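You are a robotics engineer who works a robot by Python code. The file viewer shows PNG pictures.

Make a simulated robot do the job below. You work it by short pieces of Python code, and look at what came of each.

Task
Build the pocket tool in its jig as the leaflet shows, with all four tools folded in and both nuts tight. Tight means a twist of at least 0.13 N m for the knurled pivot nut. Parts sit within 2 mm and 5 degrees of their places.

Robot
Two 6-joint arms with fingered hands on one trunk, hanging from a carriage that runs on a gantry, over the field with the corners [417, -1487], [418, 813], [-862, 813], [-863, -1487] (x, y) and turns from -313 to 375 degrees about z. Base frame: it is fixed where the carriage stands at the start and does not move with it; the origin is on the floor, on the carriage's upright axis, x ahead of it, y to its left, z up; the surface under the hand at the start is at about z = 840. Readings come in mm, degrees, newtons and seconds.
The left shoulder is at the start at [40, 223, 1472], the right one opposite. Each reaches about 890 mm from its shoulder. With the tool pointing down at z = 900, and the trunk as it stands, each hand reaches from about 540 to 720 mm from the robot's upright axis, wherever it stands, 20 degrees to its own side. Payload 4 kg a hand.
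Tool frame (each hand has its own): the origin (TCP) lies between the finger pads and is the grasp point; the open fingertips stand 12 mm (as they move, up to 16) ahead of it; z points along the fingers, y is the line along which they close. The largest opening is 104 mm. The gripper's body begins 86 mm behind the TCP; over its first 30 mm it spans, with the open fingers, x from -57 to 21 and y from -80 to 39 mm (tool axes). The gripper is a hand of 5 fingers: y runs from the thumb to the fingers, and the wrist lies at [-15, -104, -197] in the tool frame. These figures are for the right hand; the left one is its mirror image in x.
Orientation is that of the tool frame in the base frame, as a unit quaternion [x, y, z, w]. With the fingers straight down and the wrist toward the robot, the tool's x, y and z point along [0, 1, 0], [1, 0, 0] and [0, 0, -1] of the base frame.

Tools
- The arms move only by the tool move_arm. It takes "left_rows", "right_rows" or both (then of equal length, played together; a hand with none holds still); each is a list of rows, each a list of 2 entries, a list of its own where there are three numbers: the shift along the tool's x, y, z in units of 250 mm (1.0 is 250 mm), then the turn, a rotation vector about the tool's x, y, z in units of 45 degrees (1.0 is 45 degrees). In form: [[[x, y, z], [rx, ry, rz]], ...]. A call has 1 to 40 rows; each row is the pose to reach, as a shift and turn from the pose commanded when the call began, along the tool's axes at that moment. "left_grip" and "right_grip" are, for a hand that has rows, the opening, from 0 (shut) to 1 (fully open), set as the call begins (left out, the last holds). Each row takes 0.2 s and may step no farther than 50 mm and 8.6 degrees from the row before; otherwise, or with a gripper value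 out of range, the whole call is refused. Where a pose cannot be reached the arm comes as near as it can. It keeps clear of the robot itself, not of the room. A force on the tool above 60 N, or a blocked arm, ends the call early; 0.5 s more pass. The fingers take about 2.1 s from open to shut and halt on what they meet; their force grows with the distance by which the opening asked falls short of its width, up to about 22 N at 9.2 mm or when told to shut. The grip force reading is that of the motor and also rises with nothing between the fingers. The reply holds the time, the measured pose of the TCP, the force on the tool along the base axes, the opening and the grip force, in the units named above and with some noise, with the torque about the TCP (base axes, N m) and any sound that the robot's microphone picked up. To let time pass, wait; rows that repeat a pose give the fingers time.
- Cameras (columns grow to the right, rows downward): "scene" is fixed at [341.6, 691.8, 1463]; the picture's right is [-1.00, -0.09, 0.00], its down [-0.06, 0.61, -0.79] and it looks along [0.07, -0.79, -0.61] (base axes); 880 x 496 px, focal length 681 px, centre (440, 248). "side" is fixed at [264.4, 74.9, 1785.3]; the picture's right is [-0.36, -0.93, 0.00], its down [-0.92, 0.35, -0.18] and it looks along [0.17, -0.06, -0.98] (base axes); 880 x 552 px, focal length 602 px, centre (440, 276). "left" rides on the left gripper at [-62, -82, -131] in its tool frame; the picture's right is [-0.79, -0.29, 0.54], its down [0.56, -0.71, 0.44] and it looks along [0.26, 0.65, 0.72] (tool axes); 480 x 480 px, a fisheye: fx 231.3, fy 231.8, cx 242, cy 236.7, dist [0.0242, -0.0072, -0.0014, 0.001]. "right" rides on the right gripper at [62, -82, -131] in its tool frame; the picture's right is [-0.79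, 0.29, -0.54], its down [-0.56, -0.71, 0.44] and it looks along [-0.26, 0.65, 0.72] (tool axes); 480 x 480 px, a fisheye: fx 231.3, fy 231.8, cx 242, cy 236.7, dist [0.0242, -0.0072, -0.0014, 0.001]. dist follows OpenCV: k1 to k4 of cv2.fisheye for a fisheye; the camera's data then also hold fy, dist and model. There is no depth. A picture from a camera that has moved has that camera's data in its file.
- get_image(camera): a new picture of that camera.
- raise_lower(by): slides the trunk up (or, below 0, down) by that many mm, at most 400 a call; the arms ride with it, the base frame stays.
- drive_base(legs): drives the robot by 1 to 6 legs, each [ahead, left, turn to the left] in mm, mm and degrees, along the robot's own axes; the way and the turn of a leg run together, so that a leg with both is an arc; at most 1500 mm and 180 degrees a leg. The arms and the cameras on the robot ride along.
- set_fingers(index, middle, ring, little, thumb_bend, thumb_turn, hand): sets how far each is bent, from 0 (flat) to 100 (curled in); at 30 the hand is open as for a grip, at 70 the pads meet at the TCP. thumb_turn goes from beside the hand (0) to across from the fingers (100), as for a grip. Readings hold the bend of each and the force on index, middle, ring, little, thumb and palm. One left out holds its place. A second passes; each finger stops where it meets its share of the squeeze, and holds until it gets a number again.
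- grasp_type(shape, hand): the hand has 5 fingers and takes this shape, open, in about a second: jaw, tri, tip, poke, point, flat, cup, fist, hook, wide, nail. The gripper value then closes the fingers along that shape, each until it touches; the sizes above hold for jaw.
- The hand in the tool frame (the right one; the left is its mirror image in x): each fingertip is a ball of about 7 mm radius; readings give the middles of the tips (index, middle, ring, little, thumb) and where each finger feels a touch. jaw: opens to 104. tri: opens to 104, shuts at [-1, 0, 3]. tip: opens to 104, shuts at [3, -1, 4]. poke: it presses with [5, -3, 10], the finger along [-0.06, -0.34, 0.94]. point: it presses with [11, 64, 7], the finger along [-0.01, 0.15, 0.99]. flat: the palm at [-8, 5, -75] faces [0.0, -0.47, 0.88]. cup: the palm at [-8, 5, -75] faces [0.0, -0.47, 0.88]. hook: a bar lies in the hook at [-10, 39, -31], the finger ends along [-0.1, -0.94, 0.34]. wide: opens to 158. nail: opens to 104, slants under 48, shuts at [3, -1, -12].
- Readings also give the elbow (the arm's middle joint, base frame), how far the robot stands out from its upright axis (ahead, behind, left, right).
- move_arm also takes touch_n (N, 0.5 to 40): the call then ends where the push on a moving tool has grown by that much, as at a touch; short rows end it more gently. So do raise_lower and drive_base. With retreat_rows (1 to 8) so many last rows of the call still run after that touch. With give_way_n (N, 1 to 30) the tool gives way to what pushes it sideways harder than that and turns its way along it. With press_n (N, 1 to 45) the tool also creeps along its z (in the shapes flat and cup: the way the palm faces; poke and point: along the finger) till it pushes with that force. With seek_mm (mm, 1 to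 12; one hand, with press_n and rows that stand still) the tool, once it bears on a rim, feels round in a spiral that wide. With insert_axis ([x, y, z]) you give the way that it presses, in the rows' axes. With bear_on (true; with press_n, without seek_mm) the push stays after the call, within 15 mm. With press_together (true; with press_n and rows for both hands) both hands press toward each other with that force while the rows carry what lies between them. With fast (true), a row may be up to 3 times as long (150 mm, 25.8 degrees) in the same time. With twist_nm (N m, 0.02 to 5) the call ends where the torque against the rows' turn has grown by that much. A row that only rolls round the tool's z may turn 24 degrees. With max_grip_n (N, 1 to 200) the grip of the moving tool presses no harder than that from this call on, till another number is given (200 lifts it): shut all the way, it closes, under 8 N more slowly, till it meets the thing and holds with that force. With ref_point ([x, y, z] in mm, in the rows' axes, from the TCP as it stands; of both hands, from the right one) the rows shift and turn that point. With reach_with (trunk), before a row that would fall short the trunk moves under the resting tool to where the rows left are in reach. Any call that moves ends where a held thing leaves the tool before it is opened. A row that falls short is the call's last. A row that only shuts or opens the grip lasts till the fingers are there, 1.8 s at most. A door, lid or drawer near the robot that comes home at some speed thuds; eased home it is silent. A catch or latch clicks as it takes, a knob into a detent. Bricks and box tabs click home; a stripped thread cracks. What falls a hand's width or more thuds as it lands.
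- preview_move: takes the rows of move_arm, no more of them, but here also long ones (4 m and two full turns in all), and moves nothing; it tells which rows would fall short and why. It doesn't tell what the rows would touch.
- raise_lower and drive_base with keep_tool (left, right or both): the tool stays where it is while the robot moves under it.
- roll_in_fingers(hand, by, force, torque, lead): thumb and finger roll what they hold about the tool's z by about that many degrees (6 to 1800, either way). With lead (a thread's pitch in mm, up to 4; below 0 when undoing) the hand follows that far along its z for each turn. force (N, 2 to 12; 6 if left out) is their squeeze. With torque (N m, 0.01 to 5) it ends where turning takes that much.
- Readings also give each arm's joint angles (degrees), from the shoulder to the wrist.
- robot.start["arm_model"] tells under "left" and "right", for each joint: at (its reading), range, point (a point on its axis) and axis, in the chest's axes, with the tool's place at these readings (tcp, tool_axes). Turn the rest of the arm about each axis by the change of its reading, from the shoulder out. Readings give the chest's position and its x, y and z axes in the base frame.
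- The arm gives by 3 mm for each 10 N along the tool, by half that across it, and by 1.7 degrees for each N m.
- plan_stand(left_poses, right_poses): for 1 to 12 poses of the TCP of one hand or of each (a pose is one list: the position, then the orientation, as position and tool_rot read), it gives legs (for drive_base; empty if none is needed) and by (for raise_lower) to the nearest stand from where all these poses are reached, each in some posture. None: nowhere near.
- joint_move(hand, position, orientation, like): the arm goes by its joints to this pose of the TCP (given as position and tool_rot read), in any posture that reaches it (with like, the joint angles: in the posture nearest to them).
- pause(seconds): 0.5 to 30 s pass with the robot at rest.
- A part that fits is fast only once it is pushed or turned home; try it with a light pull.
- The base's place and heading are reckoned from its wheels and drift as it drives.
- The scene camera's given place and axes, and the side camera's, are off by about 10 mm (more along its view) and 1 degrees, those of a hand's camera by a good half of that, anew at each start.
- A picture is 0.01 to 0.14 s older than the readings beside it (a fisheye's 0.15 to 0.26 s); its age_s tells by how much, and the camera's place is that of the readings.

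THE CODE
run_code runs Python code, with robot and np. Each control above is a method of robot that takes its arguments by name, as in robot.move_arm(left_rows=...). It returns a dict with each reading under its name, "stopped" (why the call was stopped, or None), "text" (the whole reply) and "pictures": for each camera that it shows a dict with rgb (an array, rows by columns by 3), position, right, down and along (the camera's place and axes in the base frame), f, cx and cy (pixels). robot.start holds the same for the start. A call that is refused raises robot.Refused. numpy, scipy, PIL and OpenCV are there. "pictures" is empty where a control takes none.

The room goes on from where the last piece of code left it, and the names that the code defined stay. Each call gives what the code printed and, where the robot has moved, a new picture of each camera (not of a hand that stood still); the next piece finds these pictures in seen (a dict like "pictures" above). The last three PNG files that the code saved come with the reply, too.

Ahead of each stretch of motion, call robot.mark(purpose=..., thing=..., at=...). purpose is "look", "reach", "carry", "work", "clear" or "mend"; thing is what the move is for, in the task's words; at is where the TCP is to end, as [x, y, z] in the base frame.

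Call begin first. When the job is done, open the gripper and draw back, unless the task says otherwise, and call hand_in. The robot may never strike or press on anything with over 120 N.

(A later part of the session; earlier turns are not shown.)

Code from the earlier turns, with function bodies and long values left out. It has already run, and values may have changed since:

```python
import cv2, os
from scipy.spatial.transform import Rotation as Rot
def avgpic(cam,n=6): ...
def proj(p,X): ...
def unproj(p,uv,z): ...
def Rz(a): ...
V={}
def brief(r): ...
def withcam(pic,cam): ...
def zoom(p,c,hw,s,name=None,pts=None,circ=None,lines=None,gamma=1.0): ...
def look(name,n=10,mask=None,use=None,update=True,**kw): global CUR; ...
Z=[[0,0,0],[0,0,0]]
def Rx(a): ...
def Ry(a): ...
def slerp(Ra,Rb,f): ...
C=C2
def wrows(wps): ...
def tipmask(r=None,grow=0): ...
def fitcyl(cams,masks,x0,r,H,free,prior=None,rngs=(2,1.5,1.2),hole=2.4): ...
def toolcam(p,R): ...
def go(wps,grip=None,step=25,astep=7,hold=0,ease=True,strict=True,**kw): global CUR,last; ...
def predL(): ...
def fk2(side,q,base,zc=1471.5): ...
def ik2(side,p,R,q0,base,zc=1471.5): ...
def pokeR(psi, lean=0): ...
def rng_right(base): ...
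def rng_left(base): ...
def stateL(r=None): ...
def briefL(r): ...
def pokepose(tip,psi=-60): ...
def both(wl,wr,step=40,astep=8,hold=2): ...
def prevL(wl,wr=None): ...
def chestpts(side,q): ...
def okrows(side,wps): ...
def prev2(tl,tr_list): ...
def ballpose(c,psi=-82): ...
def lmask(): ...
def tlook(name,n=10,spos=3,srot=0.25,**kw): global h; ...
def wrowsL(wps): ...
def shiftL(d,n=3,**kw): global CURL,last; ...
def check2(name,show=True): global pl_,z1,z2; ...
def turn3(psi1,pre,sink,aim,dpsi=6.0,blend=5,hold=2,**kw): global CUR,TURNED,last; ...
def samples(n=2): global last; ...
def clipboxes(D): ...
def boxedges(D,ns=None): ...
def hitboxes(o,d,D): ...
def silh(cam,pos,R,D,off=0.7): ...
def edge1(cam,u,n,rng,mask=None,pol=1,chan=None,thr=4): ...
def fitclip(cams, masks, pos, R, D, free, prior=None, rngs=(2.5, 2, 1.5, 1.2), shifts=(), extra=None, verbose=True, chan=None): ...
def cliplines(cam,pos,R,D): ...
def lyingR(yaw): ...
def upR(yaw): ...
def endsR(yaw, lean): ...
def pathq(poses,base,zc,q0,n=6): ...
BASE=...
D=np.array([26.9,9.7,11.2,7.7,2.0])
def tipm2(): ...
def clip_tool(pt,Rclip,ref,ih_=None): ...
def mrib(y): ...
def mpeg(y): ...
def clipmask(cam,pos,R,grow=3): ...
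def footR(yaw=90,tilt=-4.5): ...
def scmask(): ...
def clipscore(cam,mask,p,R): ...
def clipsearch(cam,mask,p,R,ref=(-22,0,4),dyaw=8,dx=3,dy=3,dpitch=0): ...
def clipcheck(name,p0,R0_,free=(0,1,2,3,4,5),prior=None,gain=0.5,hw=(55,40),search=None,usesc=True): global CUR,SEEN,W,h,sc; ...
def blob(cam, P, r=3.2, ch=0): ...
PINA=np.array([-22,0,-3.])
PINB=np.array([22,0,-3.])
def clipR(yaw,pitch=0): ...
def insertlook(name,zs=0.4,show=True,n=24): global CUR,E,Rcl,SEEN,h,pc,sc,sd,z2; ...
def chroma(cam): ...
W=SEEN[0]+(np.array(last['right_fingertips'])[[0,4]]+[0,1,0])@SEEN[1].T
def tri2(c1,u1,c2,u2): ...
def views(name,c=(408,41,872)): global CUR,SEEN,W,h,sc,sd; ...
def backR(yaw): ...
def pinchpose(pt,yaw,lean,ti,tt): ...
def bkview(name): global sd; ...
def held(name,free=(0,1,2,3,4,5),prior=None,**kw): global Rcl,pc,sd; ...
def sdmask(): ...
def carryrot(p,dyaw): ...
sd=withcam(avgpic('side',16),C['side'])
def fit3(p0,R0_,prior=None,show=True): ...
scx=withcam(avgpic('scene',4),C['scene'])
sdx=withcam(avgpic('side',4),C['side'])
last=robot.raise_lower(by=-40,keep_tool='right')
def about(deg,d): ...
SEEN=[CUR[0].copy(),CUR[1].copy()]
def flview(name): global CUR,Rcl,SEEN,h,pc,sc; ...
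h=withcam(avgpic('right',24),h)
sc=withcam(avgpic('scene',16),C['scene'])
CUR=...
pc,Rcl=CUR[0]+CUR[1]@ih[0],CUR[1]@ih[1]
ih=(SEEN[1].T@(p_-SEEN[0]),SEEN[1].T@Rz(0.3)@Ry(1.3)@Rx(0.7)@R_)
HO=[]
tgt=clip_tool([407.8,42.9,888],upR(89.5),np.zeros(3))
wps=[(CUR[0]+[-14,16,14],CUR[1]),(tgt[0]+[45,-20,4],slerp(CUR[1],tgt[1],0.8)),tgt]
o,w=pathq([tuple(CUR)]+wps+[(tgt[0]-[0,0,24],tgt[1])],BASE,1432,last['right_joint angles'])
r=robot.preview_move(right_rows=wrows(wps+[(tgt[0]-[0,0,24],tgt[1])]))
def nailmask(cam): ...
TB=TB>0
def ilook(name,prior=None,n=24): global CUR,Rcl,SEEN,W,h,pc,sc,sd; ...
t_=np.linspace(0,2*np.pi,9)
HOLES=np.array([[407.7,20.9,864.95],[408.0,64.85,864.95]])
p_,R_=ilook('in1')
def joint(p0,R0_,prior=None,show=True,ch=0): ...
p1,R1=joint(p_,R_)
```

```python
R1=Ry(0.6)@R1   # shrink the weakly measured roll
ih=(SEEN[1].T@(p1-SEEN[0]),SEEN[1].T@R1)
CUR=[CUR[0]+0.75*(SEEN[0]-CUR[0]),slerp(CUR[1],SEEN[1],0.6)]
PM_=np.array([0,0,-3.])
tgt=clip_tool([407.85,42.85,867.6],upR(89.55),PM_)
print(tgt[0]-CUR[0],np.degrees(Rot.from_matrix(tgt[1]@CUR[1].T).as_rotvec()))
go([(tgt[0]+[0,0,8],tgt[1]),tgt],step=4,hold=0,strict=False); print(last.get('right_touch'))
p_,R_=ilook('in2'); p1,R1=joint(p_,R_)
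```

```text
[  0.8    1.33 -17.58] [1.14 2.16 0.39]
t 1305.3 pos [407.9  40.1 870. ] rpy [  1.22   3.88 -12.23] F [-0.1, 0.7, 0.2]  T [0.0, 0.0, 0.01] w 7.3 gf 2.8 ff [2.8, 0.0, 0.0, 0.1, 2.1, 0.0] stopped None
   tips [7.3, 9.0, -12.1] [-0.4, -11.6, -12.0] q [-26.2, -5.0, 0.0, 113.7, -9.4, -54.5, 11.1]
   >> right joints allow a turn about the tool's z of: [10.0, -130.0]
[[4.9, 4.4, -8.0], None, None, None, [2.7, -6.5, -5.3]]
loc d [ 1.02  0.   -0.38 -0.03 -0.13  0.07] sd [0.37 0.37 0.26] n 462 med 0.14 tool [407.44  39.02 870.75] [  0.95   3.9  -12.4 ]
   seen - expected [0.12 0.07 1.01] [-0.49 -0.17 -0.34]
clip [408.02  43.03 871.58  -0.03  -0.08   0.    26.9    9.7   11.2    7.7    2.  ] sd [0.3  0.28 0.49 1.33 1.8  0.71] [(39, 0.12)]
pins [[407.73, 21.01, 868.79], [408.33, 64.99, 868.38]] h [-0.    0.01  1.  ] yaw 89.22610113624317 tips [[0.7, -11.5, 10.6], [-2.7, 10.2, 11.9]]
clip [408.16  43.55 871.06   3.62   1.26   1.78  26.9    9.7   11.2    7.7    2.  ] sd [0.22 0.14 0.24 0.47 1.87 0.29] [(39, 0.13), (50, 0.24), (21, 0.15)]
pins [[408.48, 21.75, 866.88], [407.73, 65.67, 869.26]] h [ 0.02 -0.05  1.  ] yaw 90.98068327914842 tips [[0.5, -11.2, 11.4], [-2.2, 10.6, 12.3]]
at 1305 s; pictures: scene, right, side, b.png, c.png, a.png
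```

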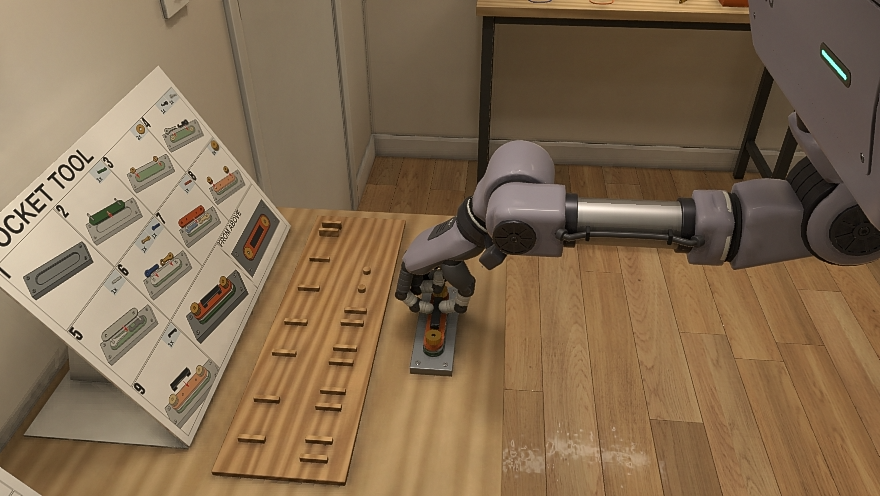

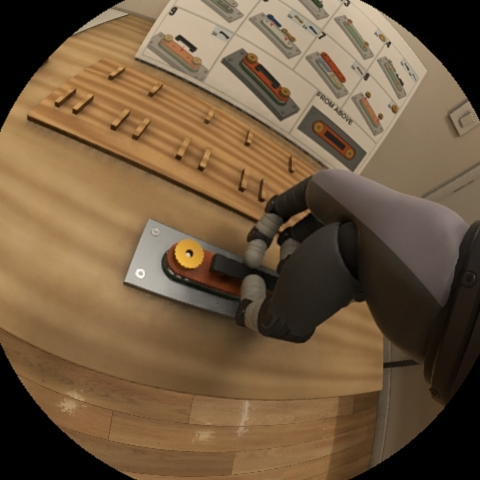

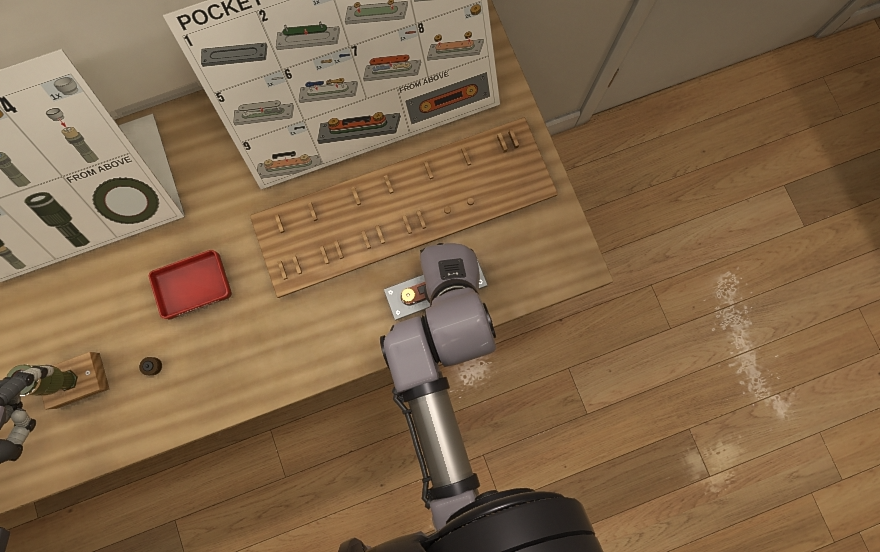

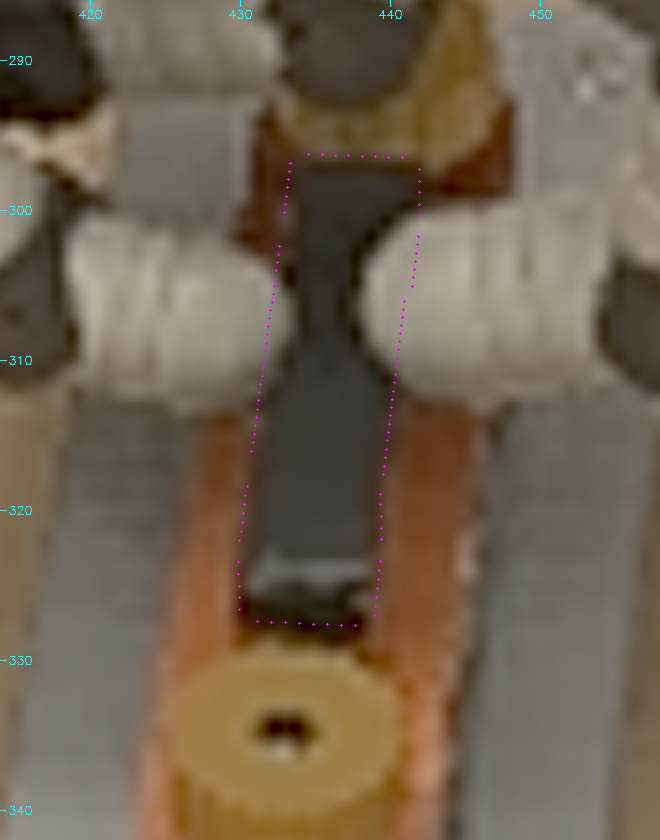

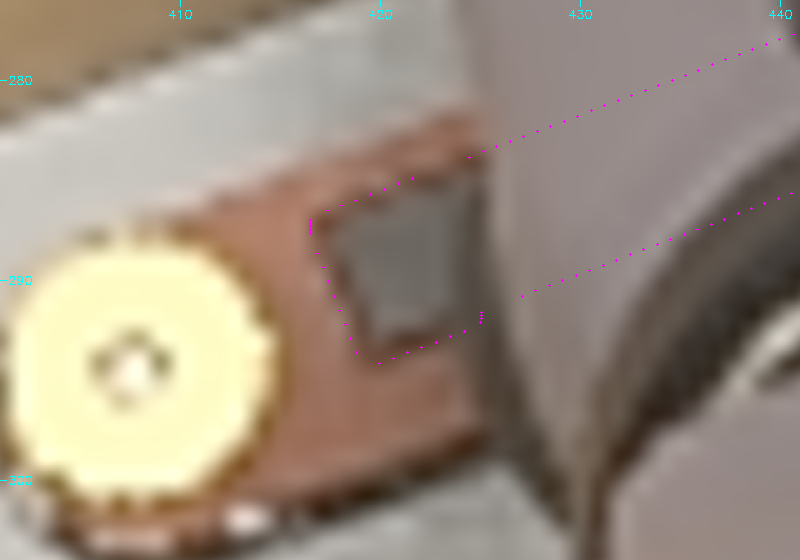

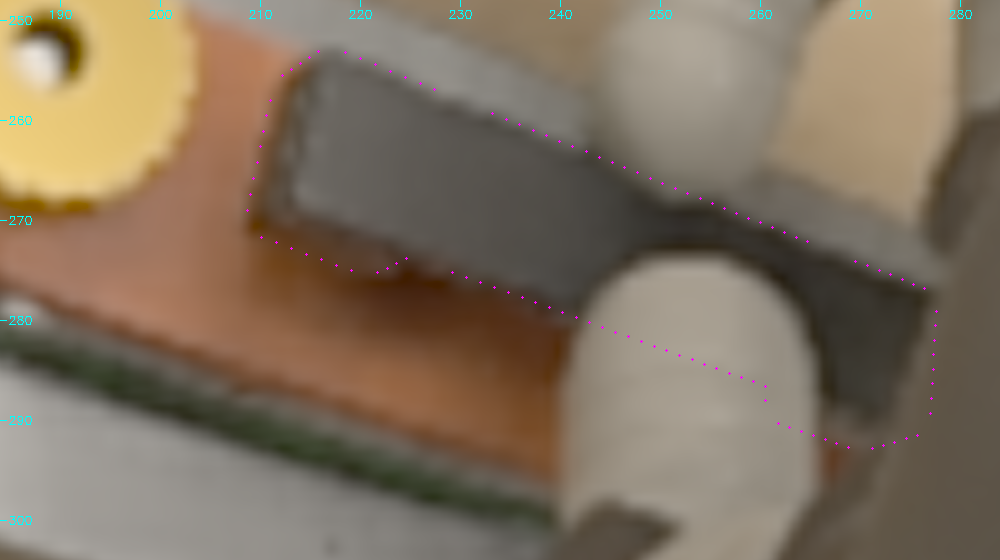

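```python
sc=withcam(avgpic('scene',64),C['scene']); sd=withcam(avgpic('side',48),C['side'])
F=sc['f32']
np.set_printoptions(linewidth=200)
print('cols',list(range(426,448)))
for r in list(range(294,302))+list(range(311,331)):
    print(r,np.round(F[r,426:448,0]).astype(int))
zoom(sc,(436,312),(18,22),20,'b.png',gamma=0.5)
pH,RH=p_,R_
for nm,(p,R) in (('hand',(pH,RH)),('joint',(p1,R1))):
    print(nm,[np.round(proj(sc,p+R@np.array(c_)),2).tolist() for c_ in ([-27,-5.6,7.7],[-27,5.6,7.7],[12,-5.6,7.7],[12,5.6,6.5],[27,-5.6,7.7],[27,5.6,7.7],[27,0,0])])
```

```text
cols [426, 427, 428, 429, 430, 431, 432, 433, 434, 435, 436, 437, 438, 439, 440, 441, 442, 443, 444, 445, 446, 447]
294 [74 73 72 73 81 43 29 65 53 54 54 46 51 49 57 65 57 72 72 80 85 49]
295 [68 67 67 69 82 45 32 46 59 58 55 42 53 49 60 67 56 71 73 81 79 42]
296 [66 65 66 61 75 30 39 35 41 51 56 46 44 52 63 69 60 74 76 67 41 39]
297 [65 60 59 60 74 27 30 30 27 20 21 20 20 22 23 25 35 65 44 34 35 42]
298 [62 59 57 58 66 26 28 22 22 20 20 20 21 21 19 20 21 30 25 33 34 44]
299 [61 57 55 56 67 31 31 26 21 19 18 18 18 18 19 17 18 25 24 30 35 39]
300 [ 53  56  50  58  39  29  33  42  20  18  17  17  18  16  14  16  35  54  70  83  70 102]
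301 [ 52  54  56  55  38  33  31  40  18  17  16  14  15  13  18  73 119 119 118 128 111 117]
311 [86 84 80 76 59 45 40 19 21 20 19 21 21 14 18 63 64 66 72 76 74 78]
312 [67 64 61 55 51 48 21 20 22 22 24 23 23 20 18 32 56 60 63 72 72 75]
313 [71 63 58 49 45 27 20 22 23 23 23 22 22 20 23 39 34 43 44 54 75 58]
314 [43 39 43 38 43 49 27 24 24 24 23 23 24 23 32 44 46 48 47 47 48 34]
315 [40 47 50 54 53 41 26 25 23 23 23 23 23 24 31 45 50 52 50 47 55 28]
316 [43 48 52 53 53 36 26 25 24 24 23 23 23 26 34 48 50 54 55 52 61 38]
317 [43 51 54 57 54 33 25 25 24 24 24 24 24 28 42 52 53 57 57 53 54 44]
318 [44 57 56 58 58 30 27 26 25 25 25 25 26 29 54 57 57 60 59 59 53 47]
319 [48 63 63 64 53 32 28 27 26 26 25 25 26 31 56 62 64 66 65 58 47 49]
320 [47 64 72 73 61 32 29 27 27 26 27 26 28 31 63 63 66 67 66 61 40 47]
321 [51 72 81 81 55 30 28 28 28 29 29 29 31 34 62 67 69 71 68 63 55 45]
322 [57 78 83 81 50 29 28 27 28 30 29 30 32 33 66 69 70 73 71 85 54 42]
323 [65 87 88 84 51 30 44 30 28 29 29 29 33 45 70 75 77 79 75 93 42 41]
324 [ 82  93  95  92  42  46  56  52  49  62  63  59  61  48  68  76  79  80  77 104  54  43]
325 [ 88  99 101  96  43  55  38  26  20  35  36  17  20  45  70  78  82  83  78  70  47  48]
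326 [ 98 103 102 101  32  21  17  16  14  13  12  12  47  62  71  78  80  81  79  64  44  52]
327 [105 108 107  98  34  20  12  12   9  14  13  13  20  63  69  79  81  82  77  75  47  56]
328 [106 113 110 100  57  34  31  26  12  11  13  16  24  66  76  85  87  89  88  67  44  58]
329 [109 113 108 103  70  75  86  60  51  51  32  39  52  75  80  95  93  94  79  65  40  64]
330 [112 111 111 114 113 115 112 112 113 114 103 110  57  66  77 100 103 104  97  46  39  65]
hand [[434.32, 294.74], [442.76, 295.37], [430.87, 315.04], [439.6, 316.4], [429.47, 323.24], [438.32, 323.93], [433.9, 327.98]]
joint [[433.45, 296.16], [441.9, 296.48], [430.89, 315.09], [439.66, 316.16], [429.85, 322.75], [438.74, 323.11], [434.4, 327.6]]
at 1305 s; pictures: b.png
```

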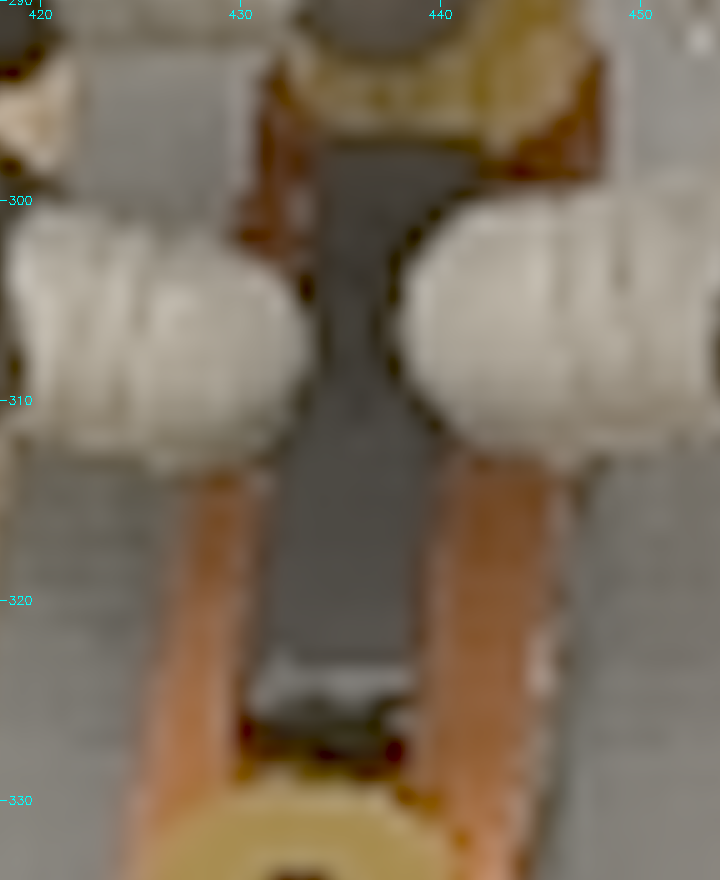

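```python
Rb=Rz(0.3)@Rx(0.9)@Ry(1.5)@upR(90); pb=np.array([407.92,43.3,868.45])-Rb@PM_
ih=(SEEN[1].T@(pb-SEEN[0]),SEEN[1].T@Rb)
print('check',[np.round(proj(sc,pb+Rb@np.array(c_)),2).tolist() for c_ in ([-27,-5.6,7.7],[-27,5.6,7.7],[12,-5.6,7.7],[12,5.6,6.5],[27,-5.6,7.7],[27,5.6,7.7],[27,0,0])])
CUR=[CUR[0]+0.75*(SEEN[0]-CUR[0]),slerp(CUR[1],SEEN[1],0.75)]
tgt=clip_tool([407.85,42.7,865.9],upR(89.55),PM_)
print(tgt[0]-CUR[0],np.degrees(Rot.from_matrix(tgt[1]@CUR[1].T).as_rotvec()))
go([(tgt[0]+[0,0,1.2],tgt[1]),tgt],step=1.5,hold=1,strict=False); print(last.get('right_touch'))
def slook(name,n=24):
    global h,sc,sd,CUR,SEEN,pc,Rcl,W
    E=[CUR[0].copy(),CUR[1].copy()]; pc,Rcl=CUR[0]+CUR[1]@ih[0],CUR[1]@ih[1]
    h=look(name,n,tipmask()|clipmask(toolcam(*CUR),pc,Rcl,5),spos=3,srot=0.2,search=False); SEEN=[CUR[0].copy(),CUR[1].copy()]
    pc,Rcl=CUR[0]+CUR[1]@ih[0],CUR[1]@ih[1]; CUR=E
    W=SEEN[0]+(np.array(last['right_fingertips'])[[0,4]]+[0,1,0])@SEEN[1].T
    sc=withcam(avgpic('scene',n),C['scene']); sd=withcam(avgpic('side',n),C['side'])
    print('rigid pins',np.round(pc+np.array([PINA,PINB])@Rcl.T,2).tolist(),'h',Rcl[:,2],'yaw %.2f'%np.degrees(np.arctan2(Rcl[1,0],Rcl[0,0])))
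    u=proj(sc,pc); zoom(sc,(round(u[0]),round(u[1])),(22,28),15,'b.png',gamma=0.55,lines=[cliplines(sc,pc,Rcl,D)])
    u=proj(sd,pc+[0,22,0]); zoom(sd,(round(u[0]),round(u[1])),(20,14),20,'c.png',gamma=0.7,lines=[cliplines(sd,pc,Rcl,D)])
    u=proj(h,pc); zoom(h,(round(u[0])-14,round(u[1])),(56,30),9,'a.png',gamma=0.5,lines=[cliplines(h,pc,Rcl,D)])
slook('in3')
```

```text
check [[433.77, 295.34], [442.22, 295.66], [430.86, 315.13], [439.63, 316.19], [429.69, 323.13], [438.55, 323.5], [434.3, 327.83]]
[-0.16 -0.54 -2.24] [-1.02 -1.54 -0.85]
t 1306.1 pos [408.   39.1 867.7] rpy [  0.71   2.36 -12.74] F [-0.3, 0.7, -0.1]  T [0.0, 0.01, -0.01] w 7.3 gf 3.0 ff [3.0, 0.1, 0.0, 0.0, 2.2, 0.0] stopped None
   tips [7.3, 9.0, -12.1] [0.9, -12.3, -12.8] q [-27.0, -5.4, 0.0, 113.0, -10.8, -51.6, 11.9]
   >> right joints allow a turn about the tool's z of: [10.0, -130.0]
[[6.0, 3.9, -8.8], None, None, None, [2.8, -6.7, -6.5]]
loc d [-0.89 -0.02  0.27  0.04 -0.18  0.16] sd [0.37 0.37 0.26] n 456 med 0.15 tool [407.37  39.04 868.05] [  0.6    2.44 -12.86]
   seen - expected [ 0.12  0.58 -0.21] [0.24 0.15 0.32]
rigid pins [[407.89, 21.29, 865.62], [407.99, 65.29, 865.79]] h [ 0. -0.  1.] yaw 89.87
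at 1306 s; pictures: scene, side, b.png, c.png, a.png
```

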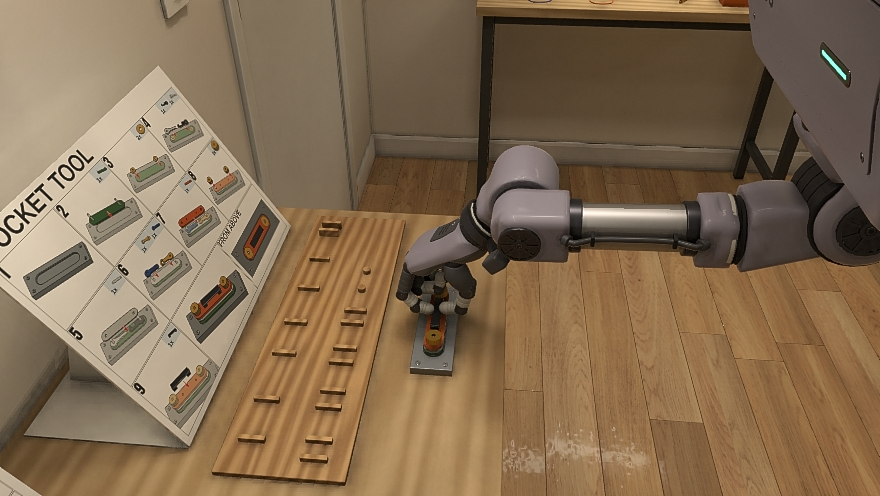

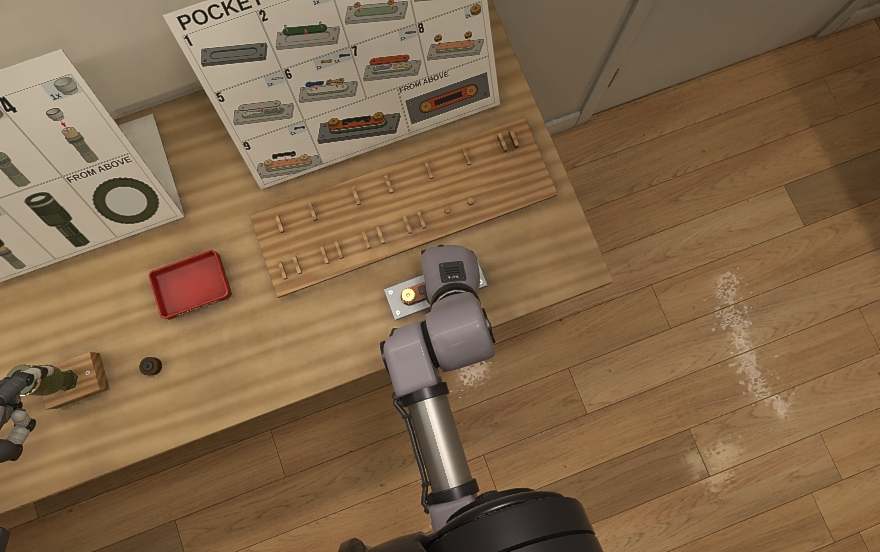

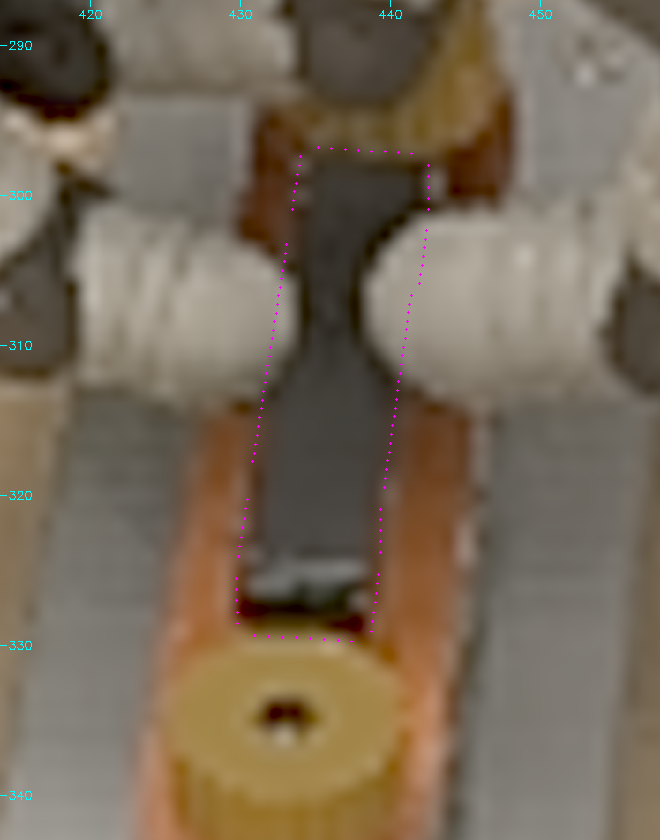

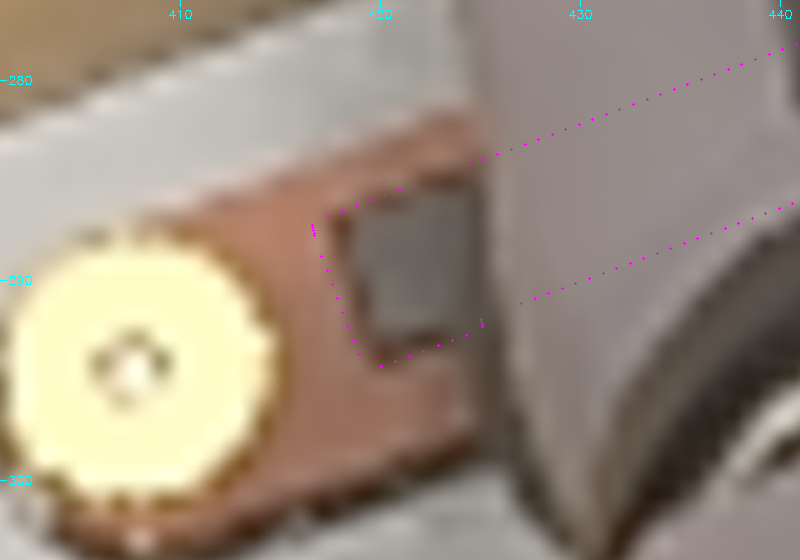

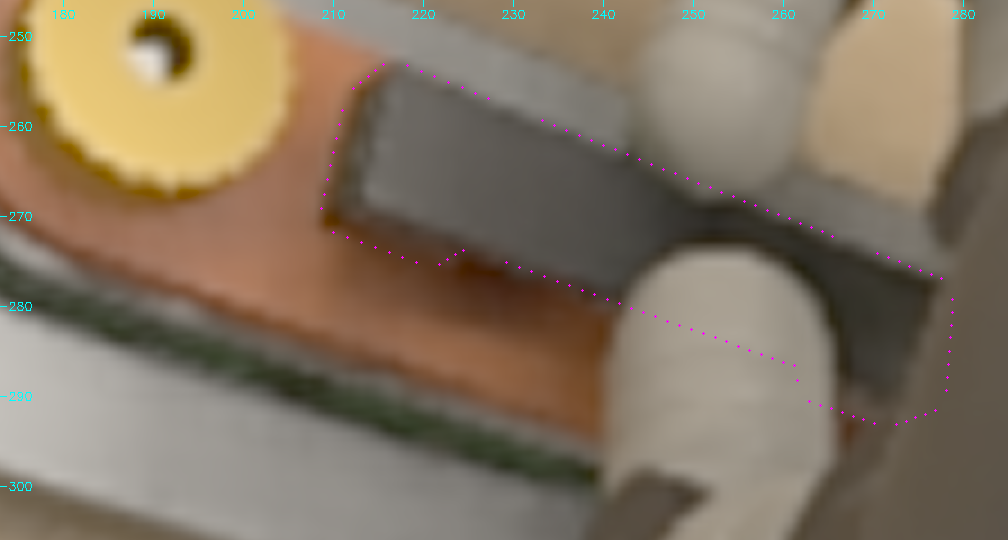

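```python
robot.mark(purpose='work',thing='clip',at=np.round(CUR[0]-[0,0,4]).tolist())
z0=last['chest position'][2]
last=robot.raise_lower(by=-4.2,touch_n=3); brief(last); print(last.get('right_touch'),last['chest position'],z0)
CUR=[SEEN[0]+[0,0,-4.0 if not last['stopped'] else -2.0],SEEN[1]]
slook('in4')
```

```text
t 1307.2 pos [406.6  39.  863.8] rpy [  0.88   2.38 -12.73] F [-0.2, 0.8, -0.6]  T [0.0, 0.0, 0.02] w 7.3 gf 3.5 ff [4.7, 0.0, 0.0, 0.0, 2.5, 0.1] stopped the force on the tool changed by as much as was asked; the commanded pose is now the measured one
   tips [7.3, 9.0, -12.1] [1.1, -12.2, -14.2] q [-27.0, -5.5, 0.0, 113.3, -10.8, -52.0, 11.8]
   >> heard: snap
   >> stopped: the force on the tool changed by as much as was asked; the commanded pose is now the measured one
[[5.2, 4.1, -7.7], None, None, None, [4.6, -7.1, -6.4]] [100.5, 308.6, 1429.9] 1433.0
loc d [-0.96  0.77 -0.26 -0.02 -0.22  0.06] sd [0.35 0.34 0.25] n 473 med 0.18 tool [407.31  38.55 864.81] [  0.59   2.35 -12.87]
   seen - expected [-0.06 -0.49 -1.24] [-0.02 -0.09 -0.01]
rigid pins [[407.83, 20.8, 862.39], [407.93, 64.8, 862.55]] h [ 0. -0.  1.] yaw 89.86
at 1307 s; pictures: scene, left, side, b.png, c.png, a.png
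```

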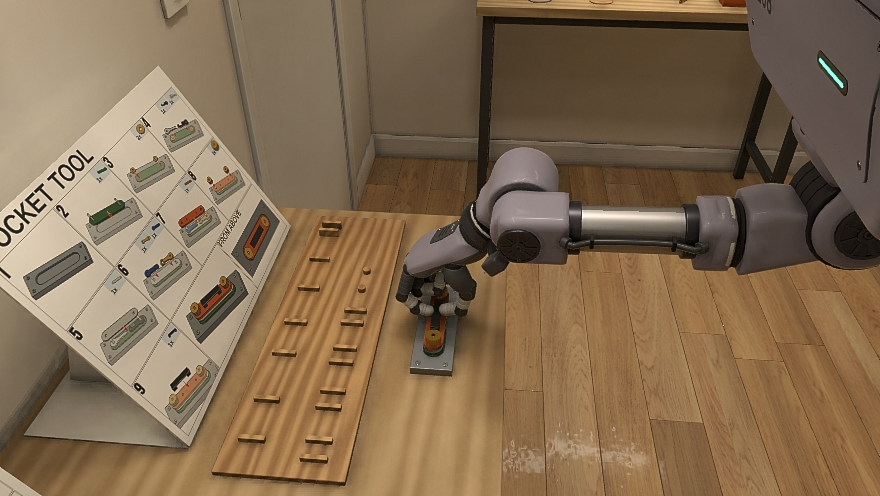

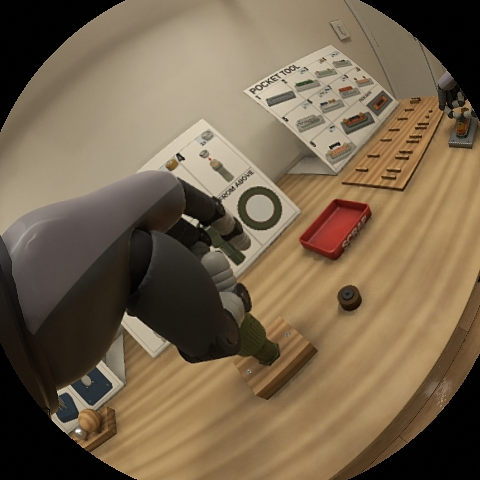

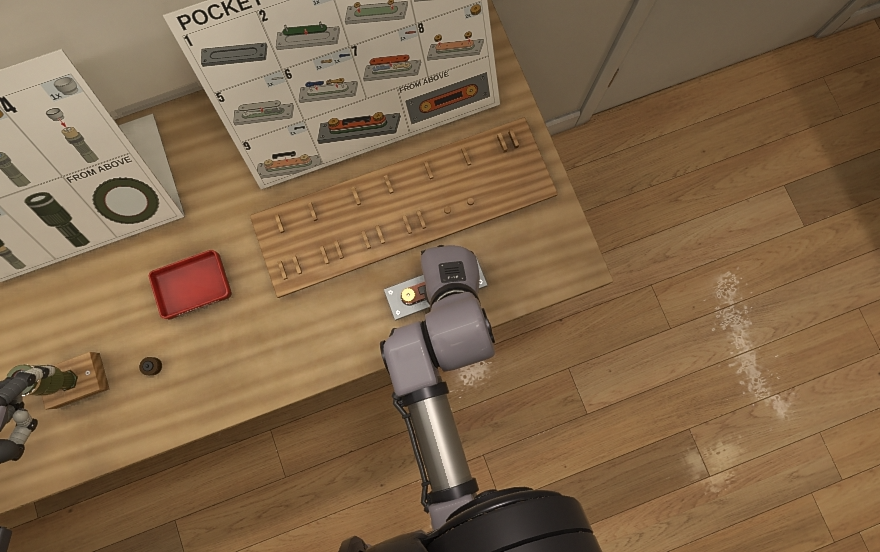

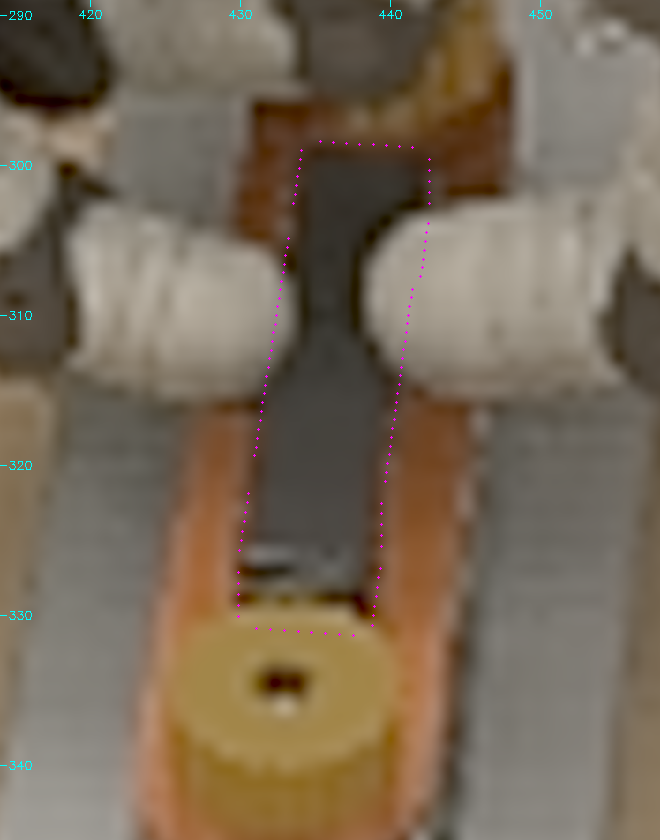

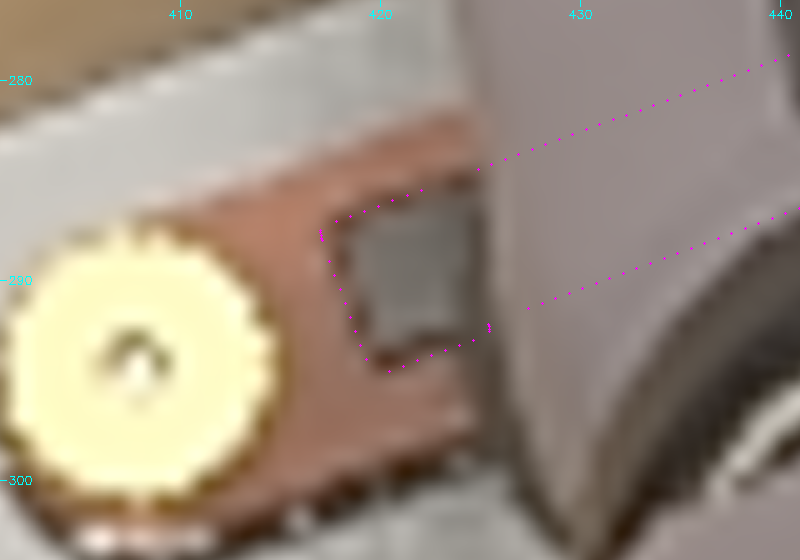

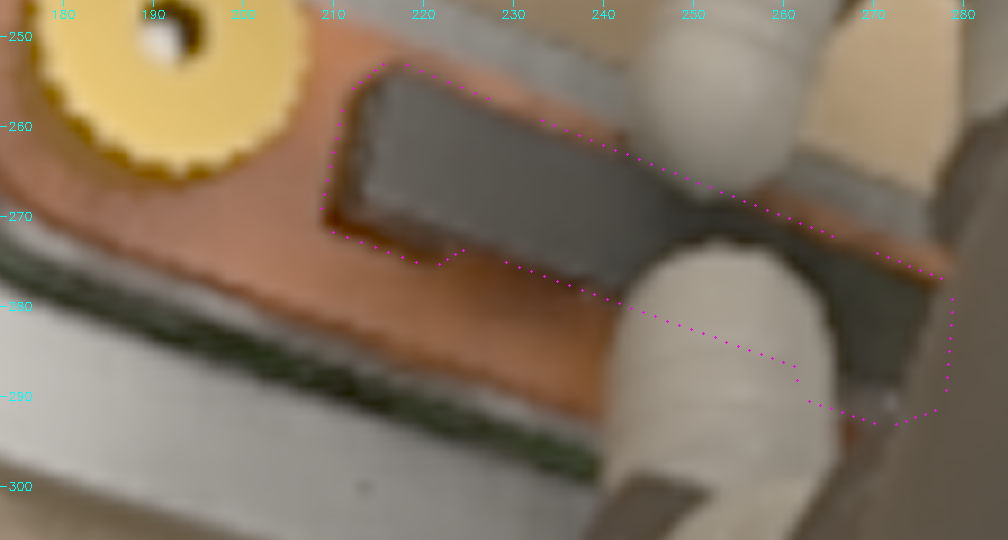

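```python
def nutz(show=False):
    z,_=fitcyl([h,sc,sd],[None,None,None],np.r_[408.0,86.85,875.9,0,0,0],9.66,7.97,[0,1,2],hole=2.47,rngs=(2.5,2,1.5,1.2)); return z
print(nutz())
CUR=[SEEN[0].copy(),SEEN[1]]
last=robot.move_arm(right_rows=[Z]*6,press_n=6,insert_axis=(CUR[1].T@[0,0,-1.]).tolist()); brief(last); print(last.get('right_touch'))
CUR=[SEEN[0]+[0,0,-1.5],SEEN[1]]
slook('in5'); print(nutz())
```

```text
cyl [407.92  86.7  875.92   0.     0.     0.     9.66   7.97   2.47] sd [0.06 0.05 0.12] [(118, 0.17), (119, 0.22), (122, 0.2)]
[407.92  86.7  875.92   0.     0.     0.     9.66   7.97   2.47]
t 1308.5 pos [408.7  40.  864.5] rpy [  0.82   2.13 -12.74] F [-0.1, 1.1, 5.5] [-1.58, 0.7, 5.63] T [-0.01, 0.02, 0.02] w 7.2 gf 5.5 ff [5.7, 0.0, 0.0, 0.0, 7.0, 0.0] stopped None
   tips [6.2, 8.3, -11.3] [1.1, -12.2, -14.2] q [-27.0, -5.4, 0.0, 113.1, -10.8, -51.6, 12.0]
   >> right joints allow a turn about the tool's z of: [10.0, -130.0]
[[6.6, 4.2, -9.2], None, None, None, [1.7, -7.7, -7.9]]
loc d [ 0.26  0.15 -0.68  0.06 -0.2   0.05] sd [0.36 0.34 0.25] n 459 med 0.15 tool [408.17  37.93 864.65] [  0.64   2.21 -12.88]
   seen - expected [ 0.86 -0.63  1.34] [ 0.01 -0.14 -0.02]
rigid pins [[408.69, 20.18, 862.23], [408.81, 64.17, 862.4]] h [-0. -0.  1.] yaw 89.85
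cyl [408.44  86.45 875.99   0.     0.     0.     9.66   7.97   2.47] sd [0.05 0.05 0.11] [(120, 0.13), (120, 0.11), (123, 0.26)]
[408.44  86.45 875.99   0.     0.     0.     9.66   7.97   2.47]
at 1310 s; pictures: scene, side, b.png, c.png, a.png
```

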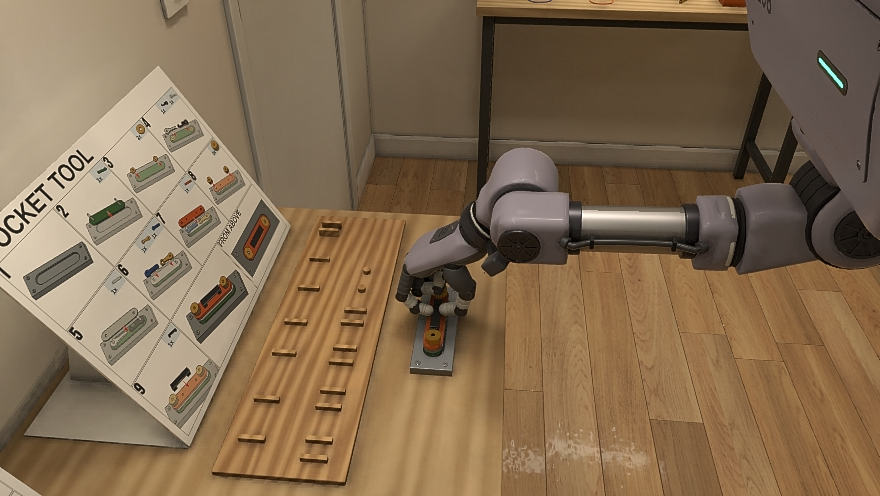

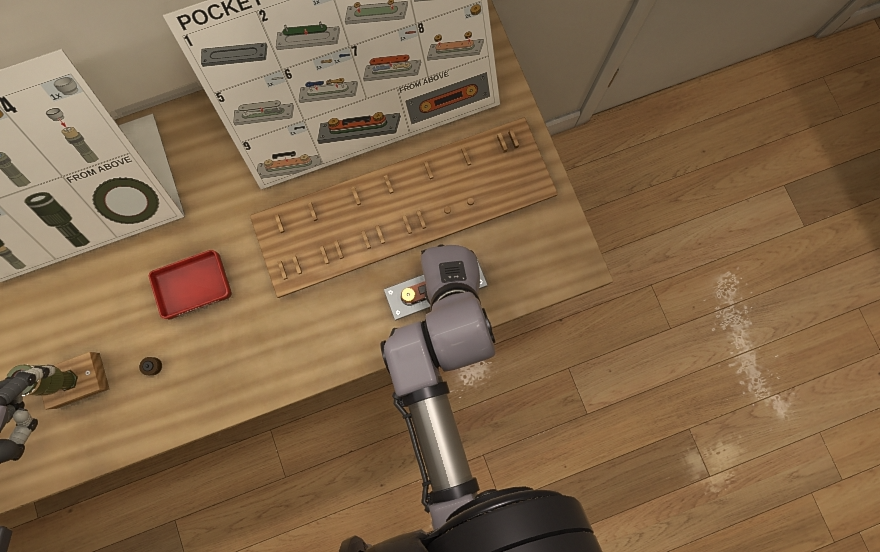

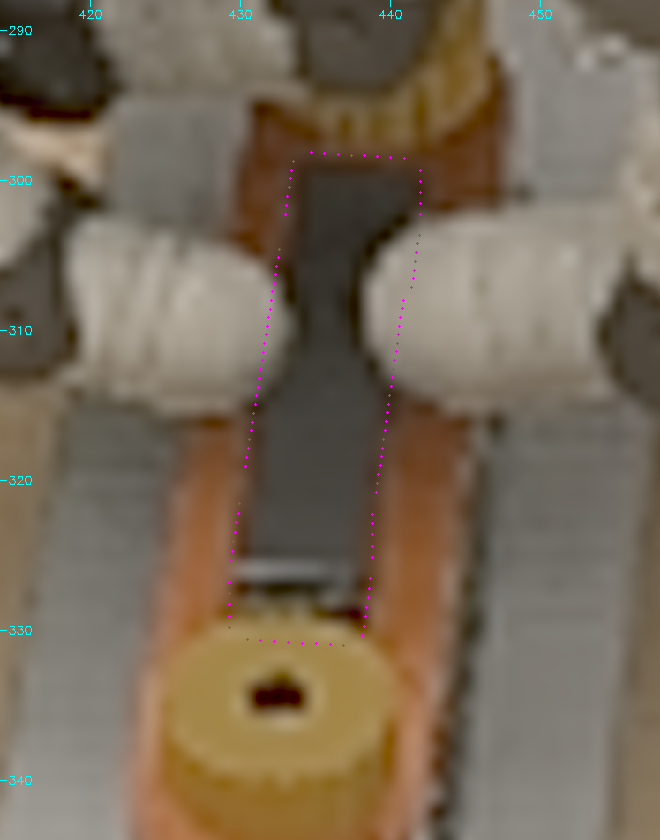

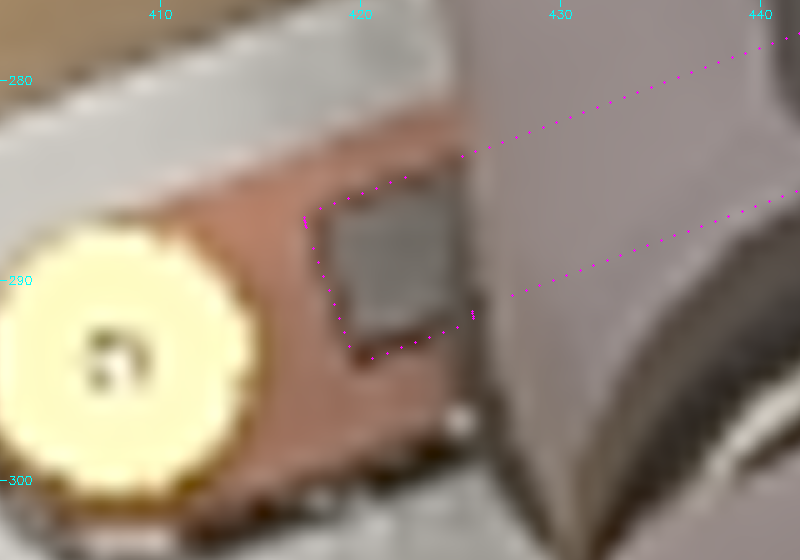

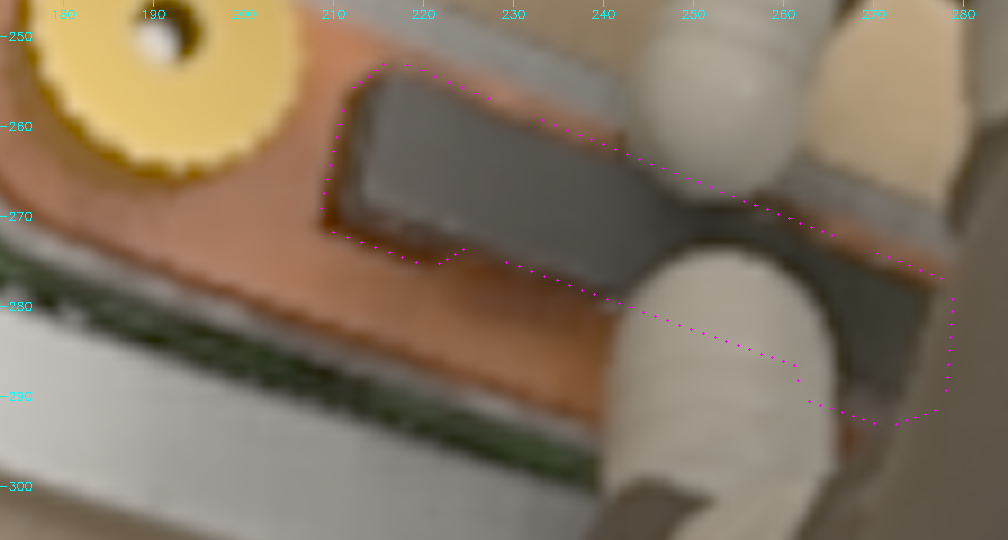

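```python
robot.mark(purpose='work',thing='clip',at=np.round(SEEN[0]+[0,0,1.5]).tolist())
last=robot.raise_lower(by=3.2); brief(last); print(last.get('right_touch'),last['chest position'])
last=robot.pause(seconds=0.6); brief(last)
CUR=[SEEN[0]+[0,0,1.5],SEEN[1]]
slook('in6'); print(nutz())
```

```text
t 1311.2 pos [408.2  39.9 864.7] rpy [  0.87   2.38 -12.89] F [-0.7, -0.1, 0.5]  T [0.01, 0.01, -0.04] w 6.6 gf 2.9 ff [5.8, 0.0, 0.0, 0.0, 3.8, 0.1] stopped None
   tips [7.3, 9.9, -12.6] [0.3, -11.6, -12.9] q [-26.9, -5.3, 0.0, 112.7, -10.7, -51.5, 12.0]
[[4.3, 5.4, -7.2], None, None, None, [3.9, -6.8, -6.1]] [99.7, 309.5, 1432.1]
t 1311.8 pos [408.2  39.8 864.7] rpy [  0.87   2.38 -12.89] F [0.4, 0.4, 1.5] [-0.81, 0.44, 0.88] T [-0.01, 0.01, 0.01] w 6.6 gf 3.1 ff [5.5, 0.0, 0.1, 0.0, 3.5, 0.0] stopped None
   tips [7.3, 9.9, -12.6] [0.3, -11.6, -12.9] q [-26.9, -5.3, 0.0, 112.7, -10.8, -51.5, 12.0]
loc d [-0.69  0.64  0.06  0.06 -0.19 -0.02] sd [0.36 0.35 0.26] n 464 med 0.16 tool [407.7   38.09 865.48] [  0.6    2.4  -12.87]
   seen - expected [-0.47  0.16 -0.67] [0.01 0.19 0.01]
rigid pins [[408.22, 20.34, 863.05], [408.32, 64.33, 863.23]] h [ 0. -0.  1.] yaw 89.86
cyl [408.47  86.58 876.03   0.     0.     0.     9.66   7.97   2.47] sd [0.05 0.05 0.1 ] [(120, 0.14), (121, 0.11), (123, 0.24)]
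[408.47  86.58 876.03   0.     0.     0.     9.66   7.97   2.47]
at 1312 s; pictures: scene, left, side, b.png, c.png, a.png
```

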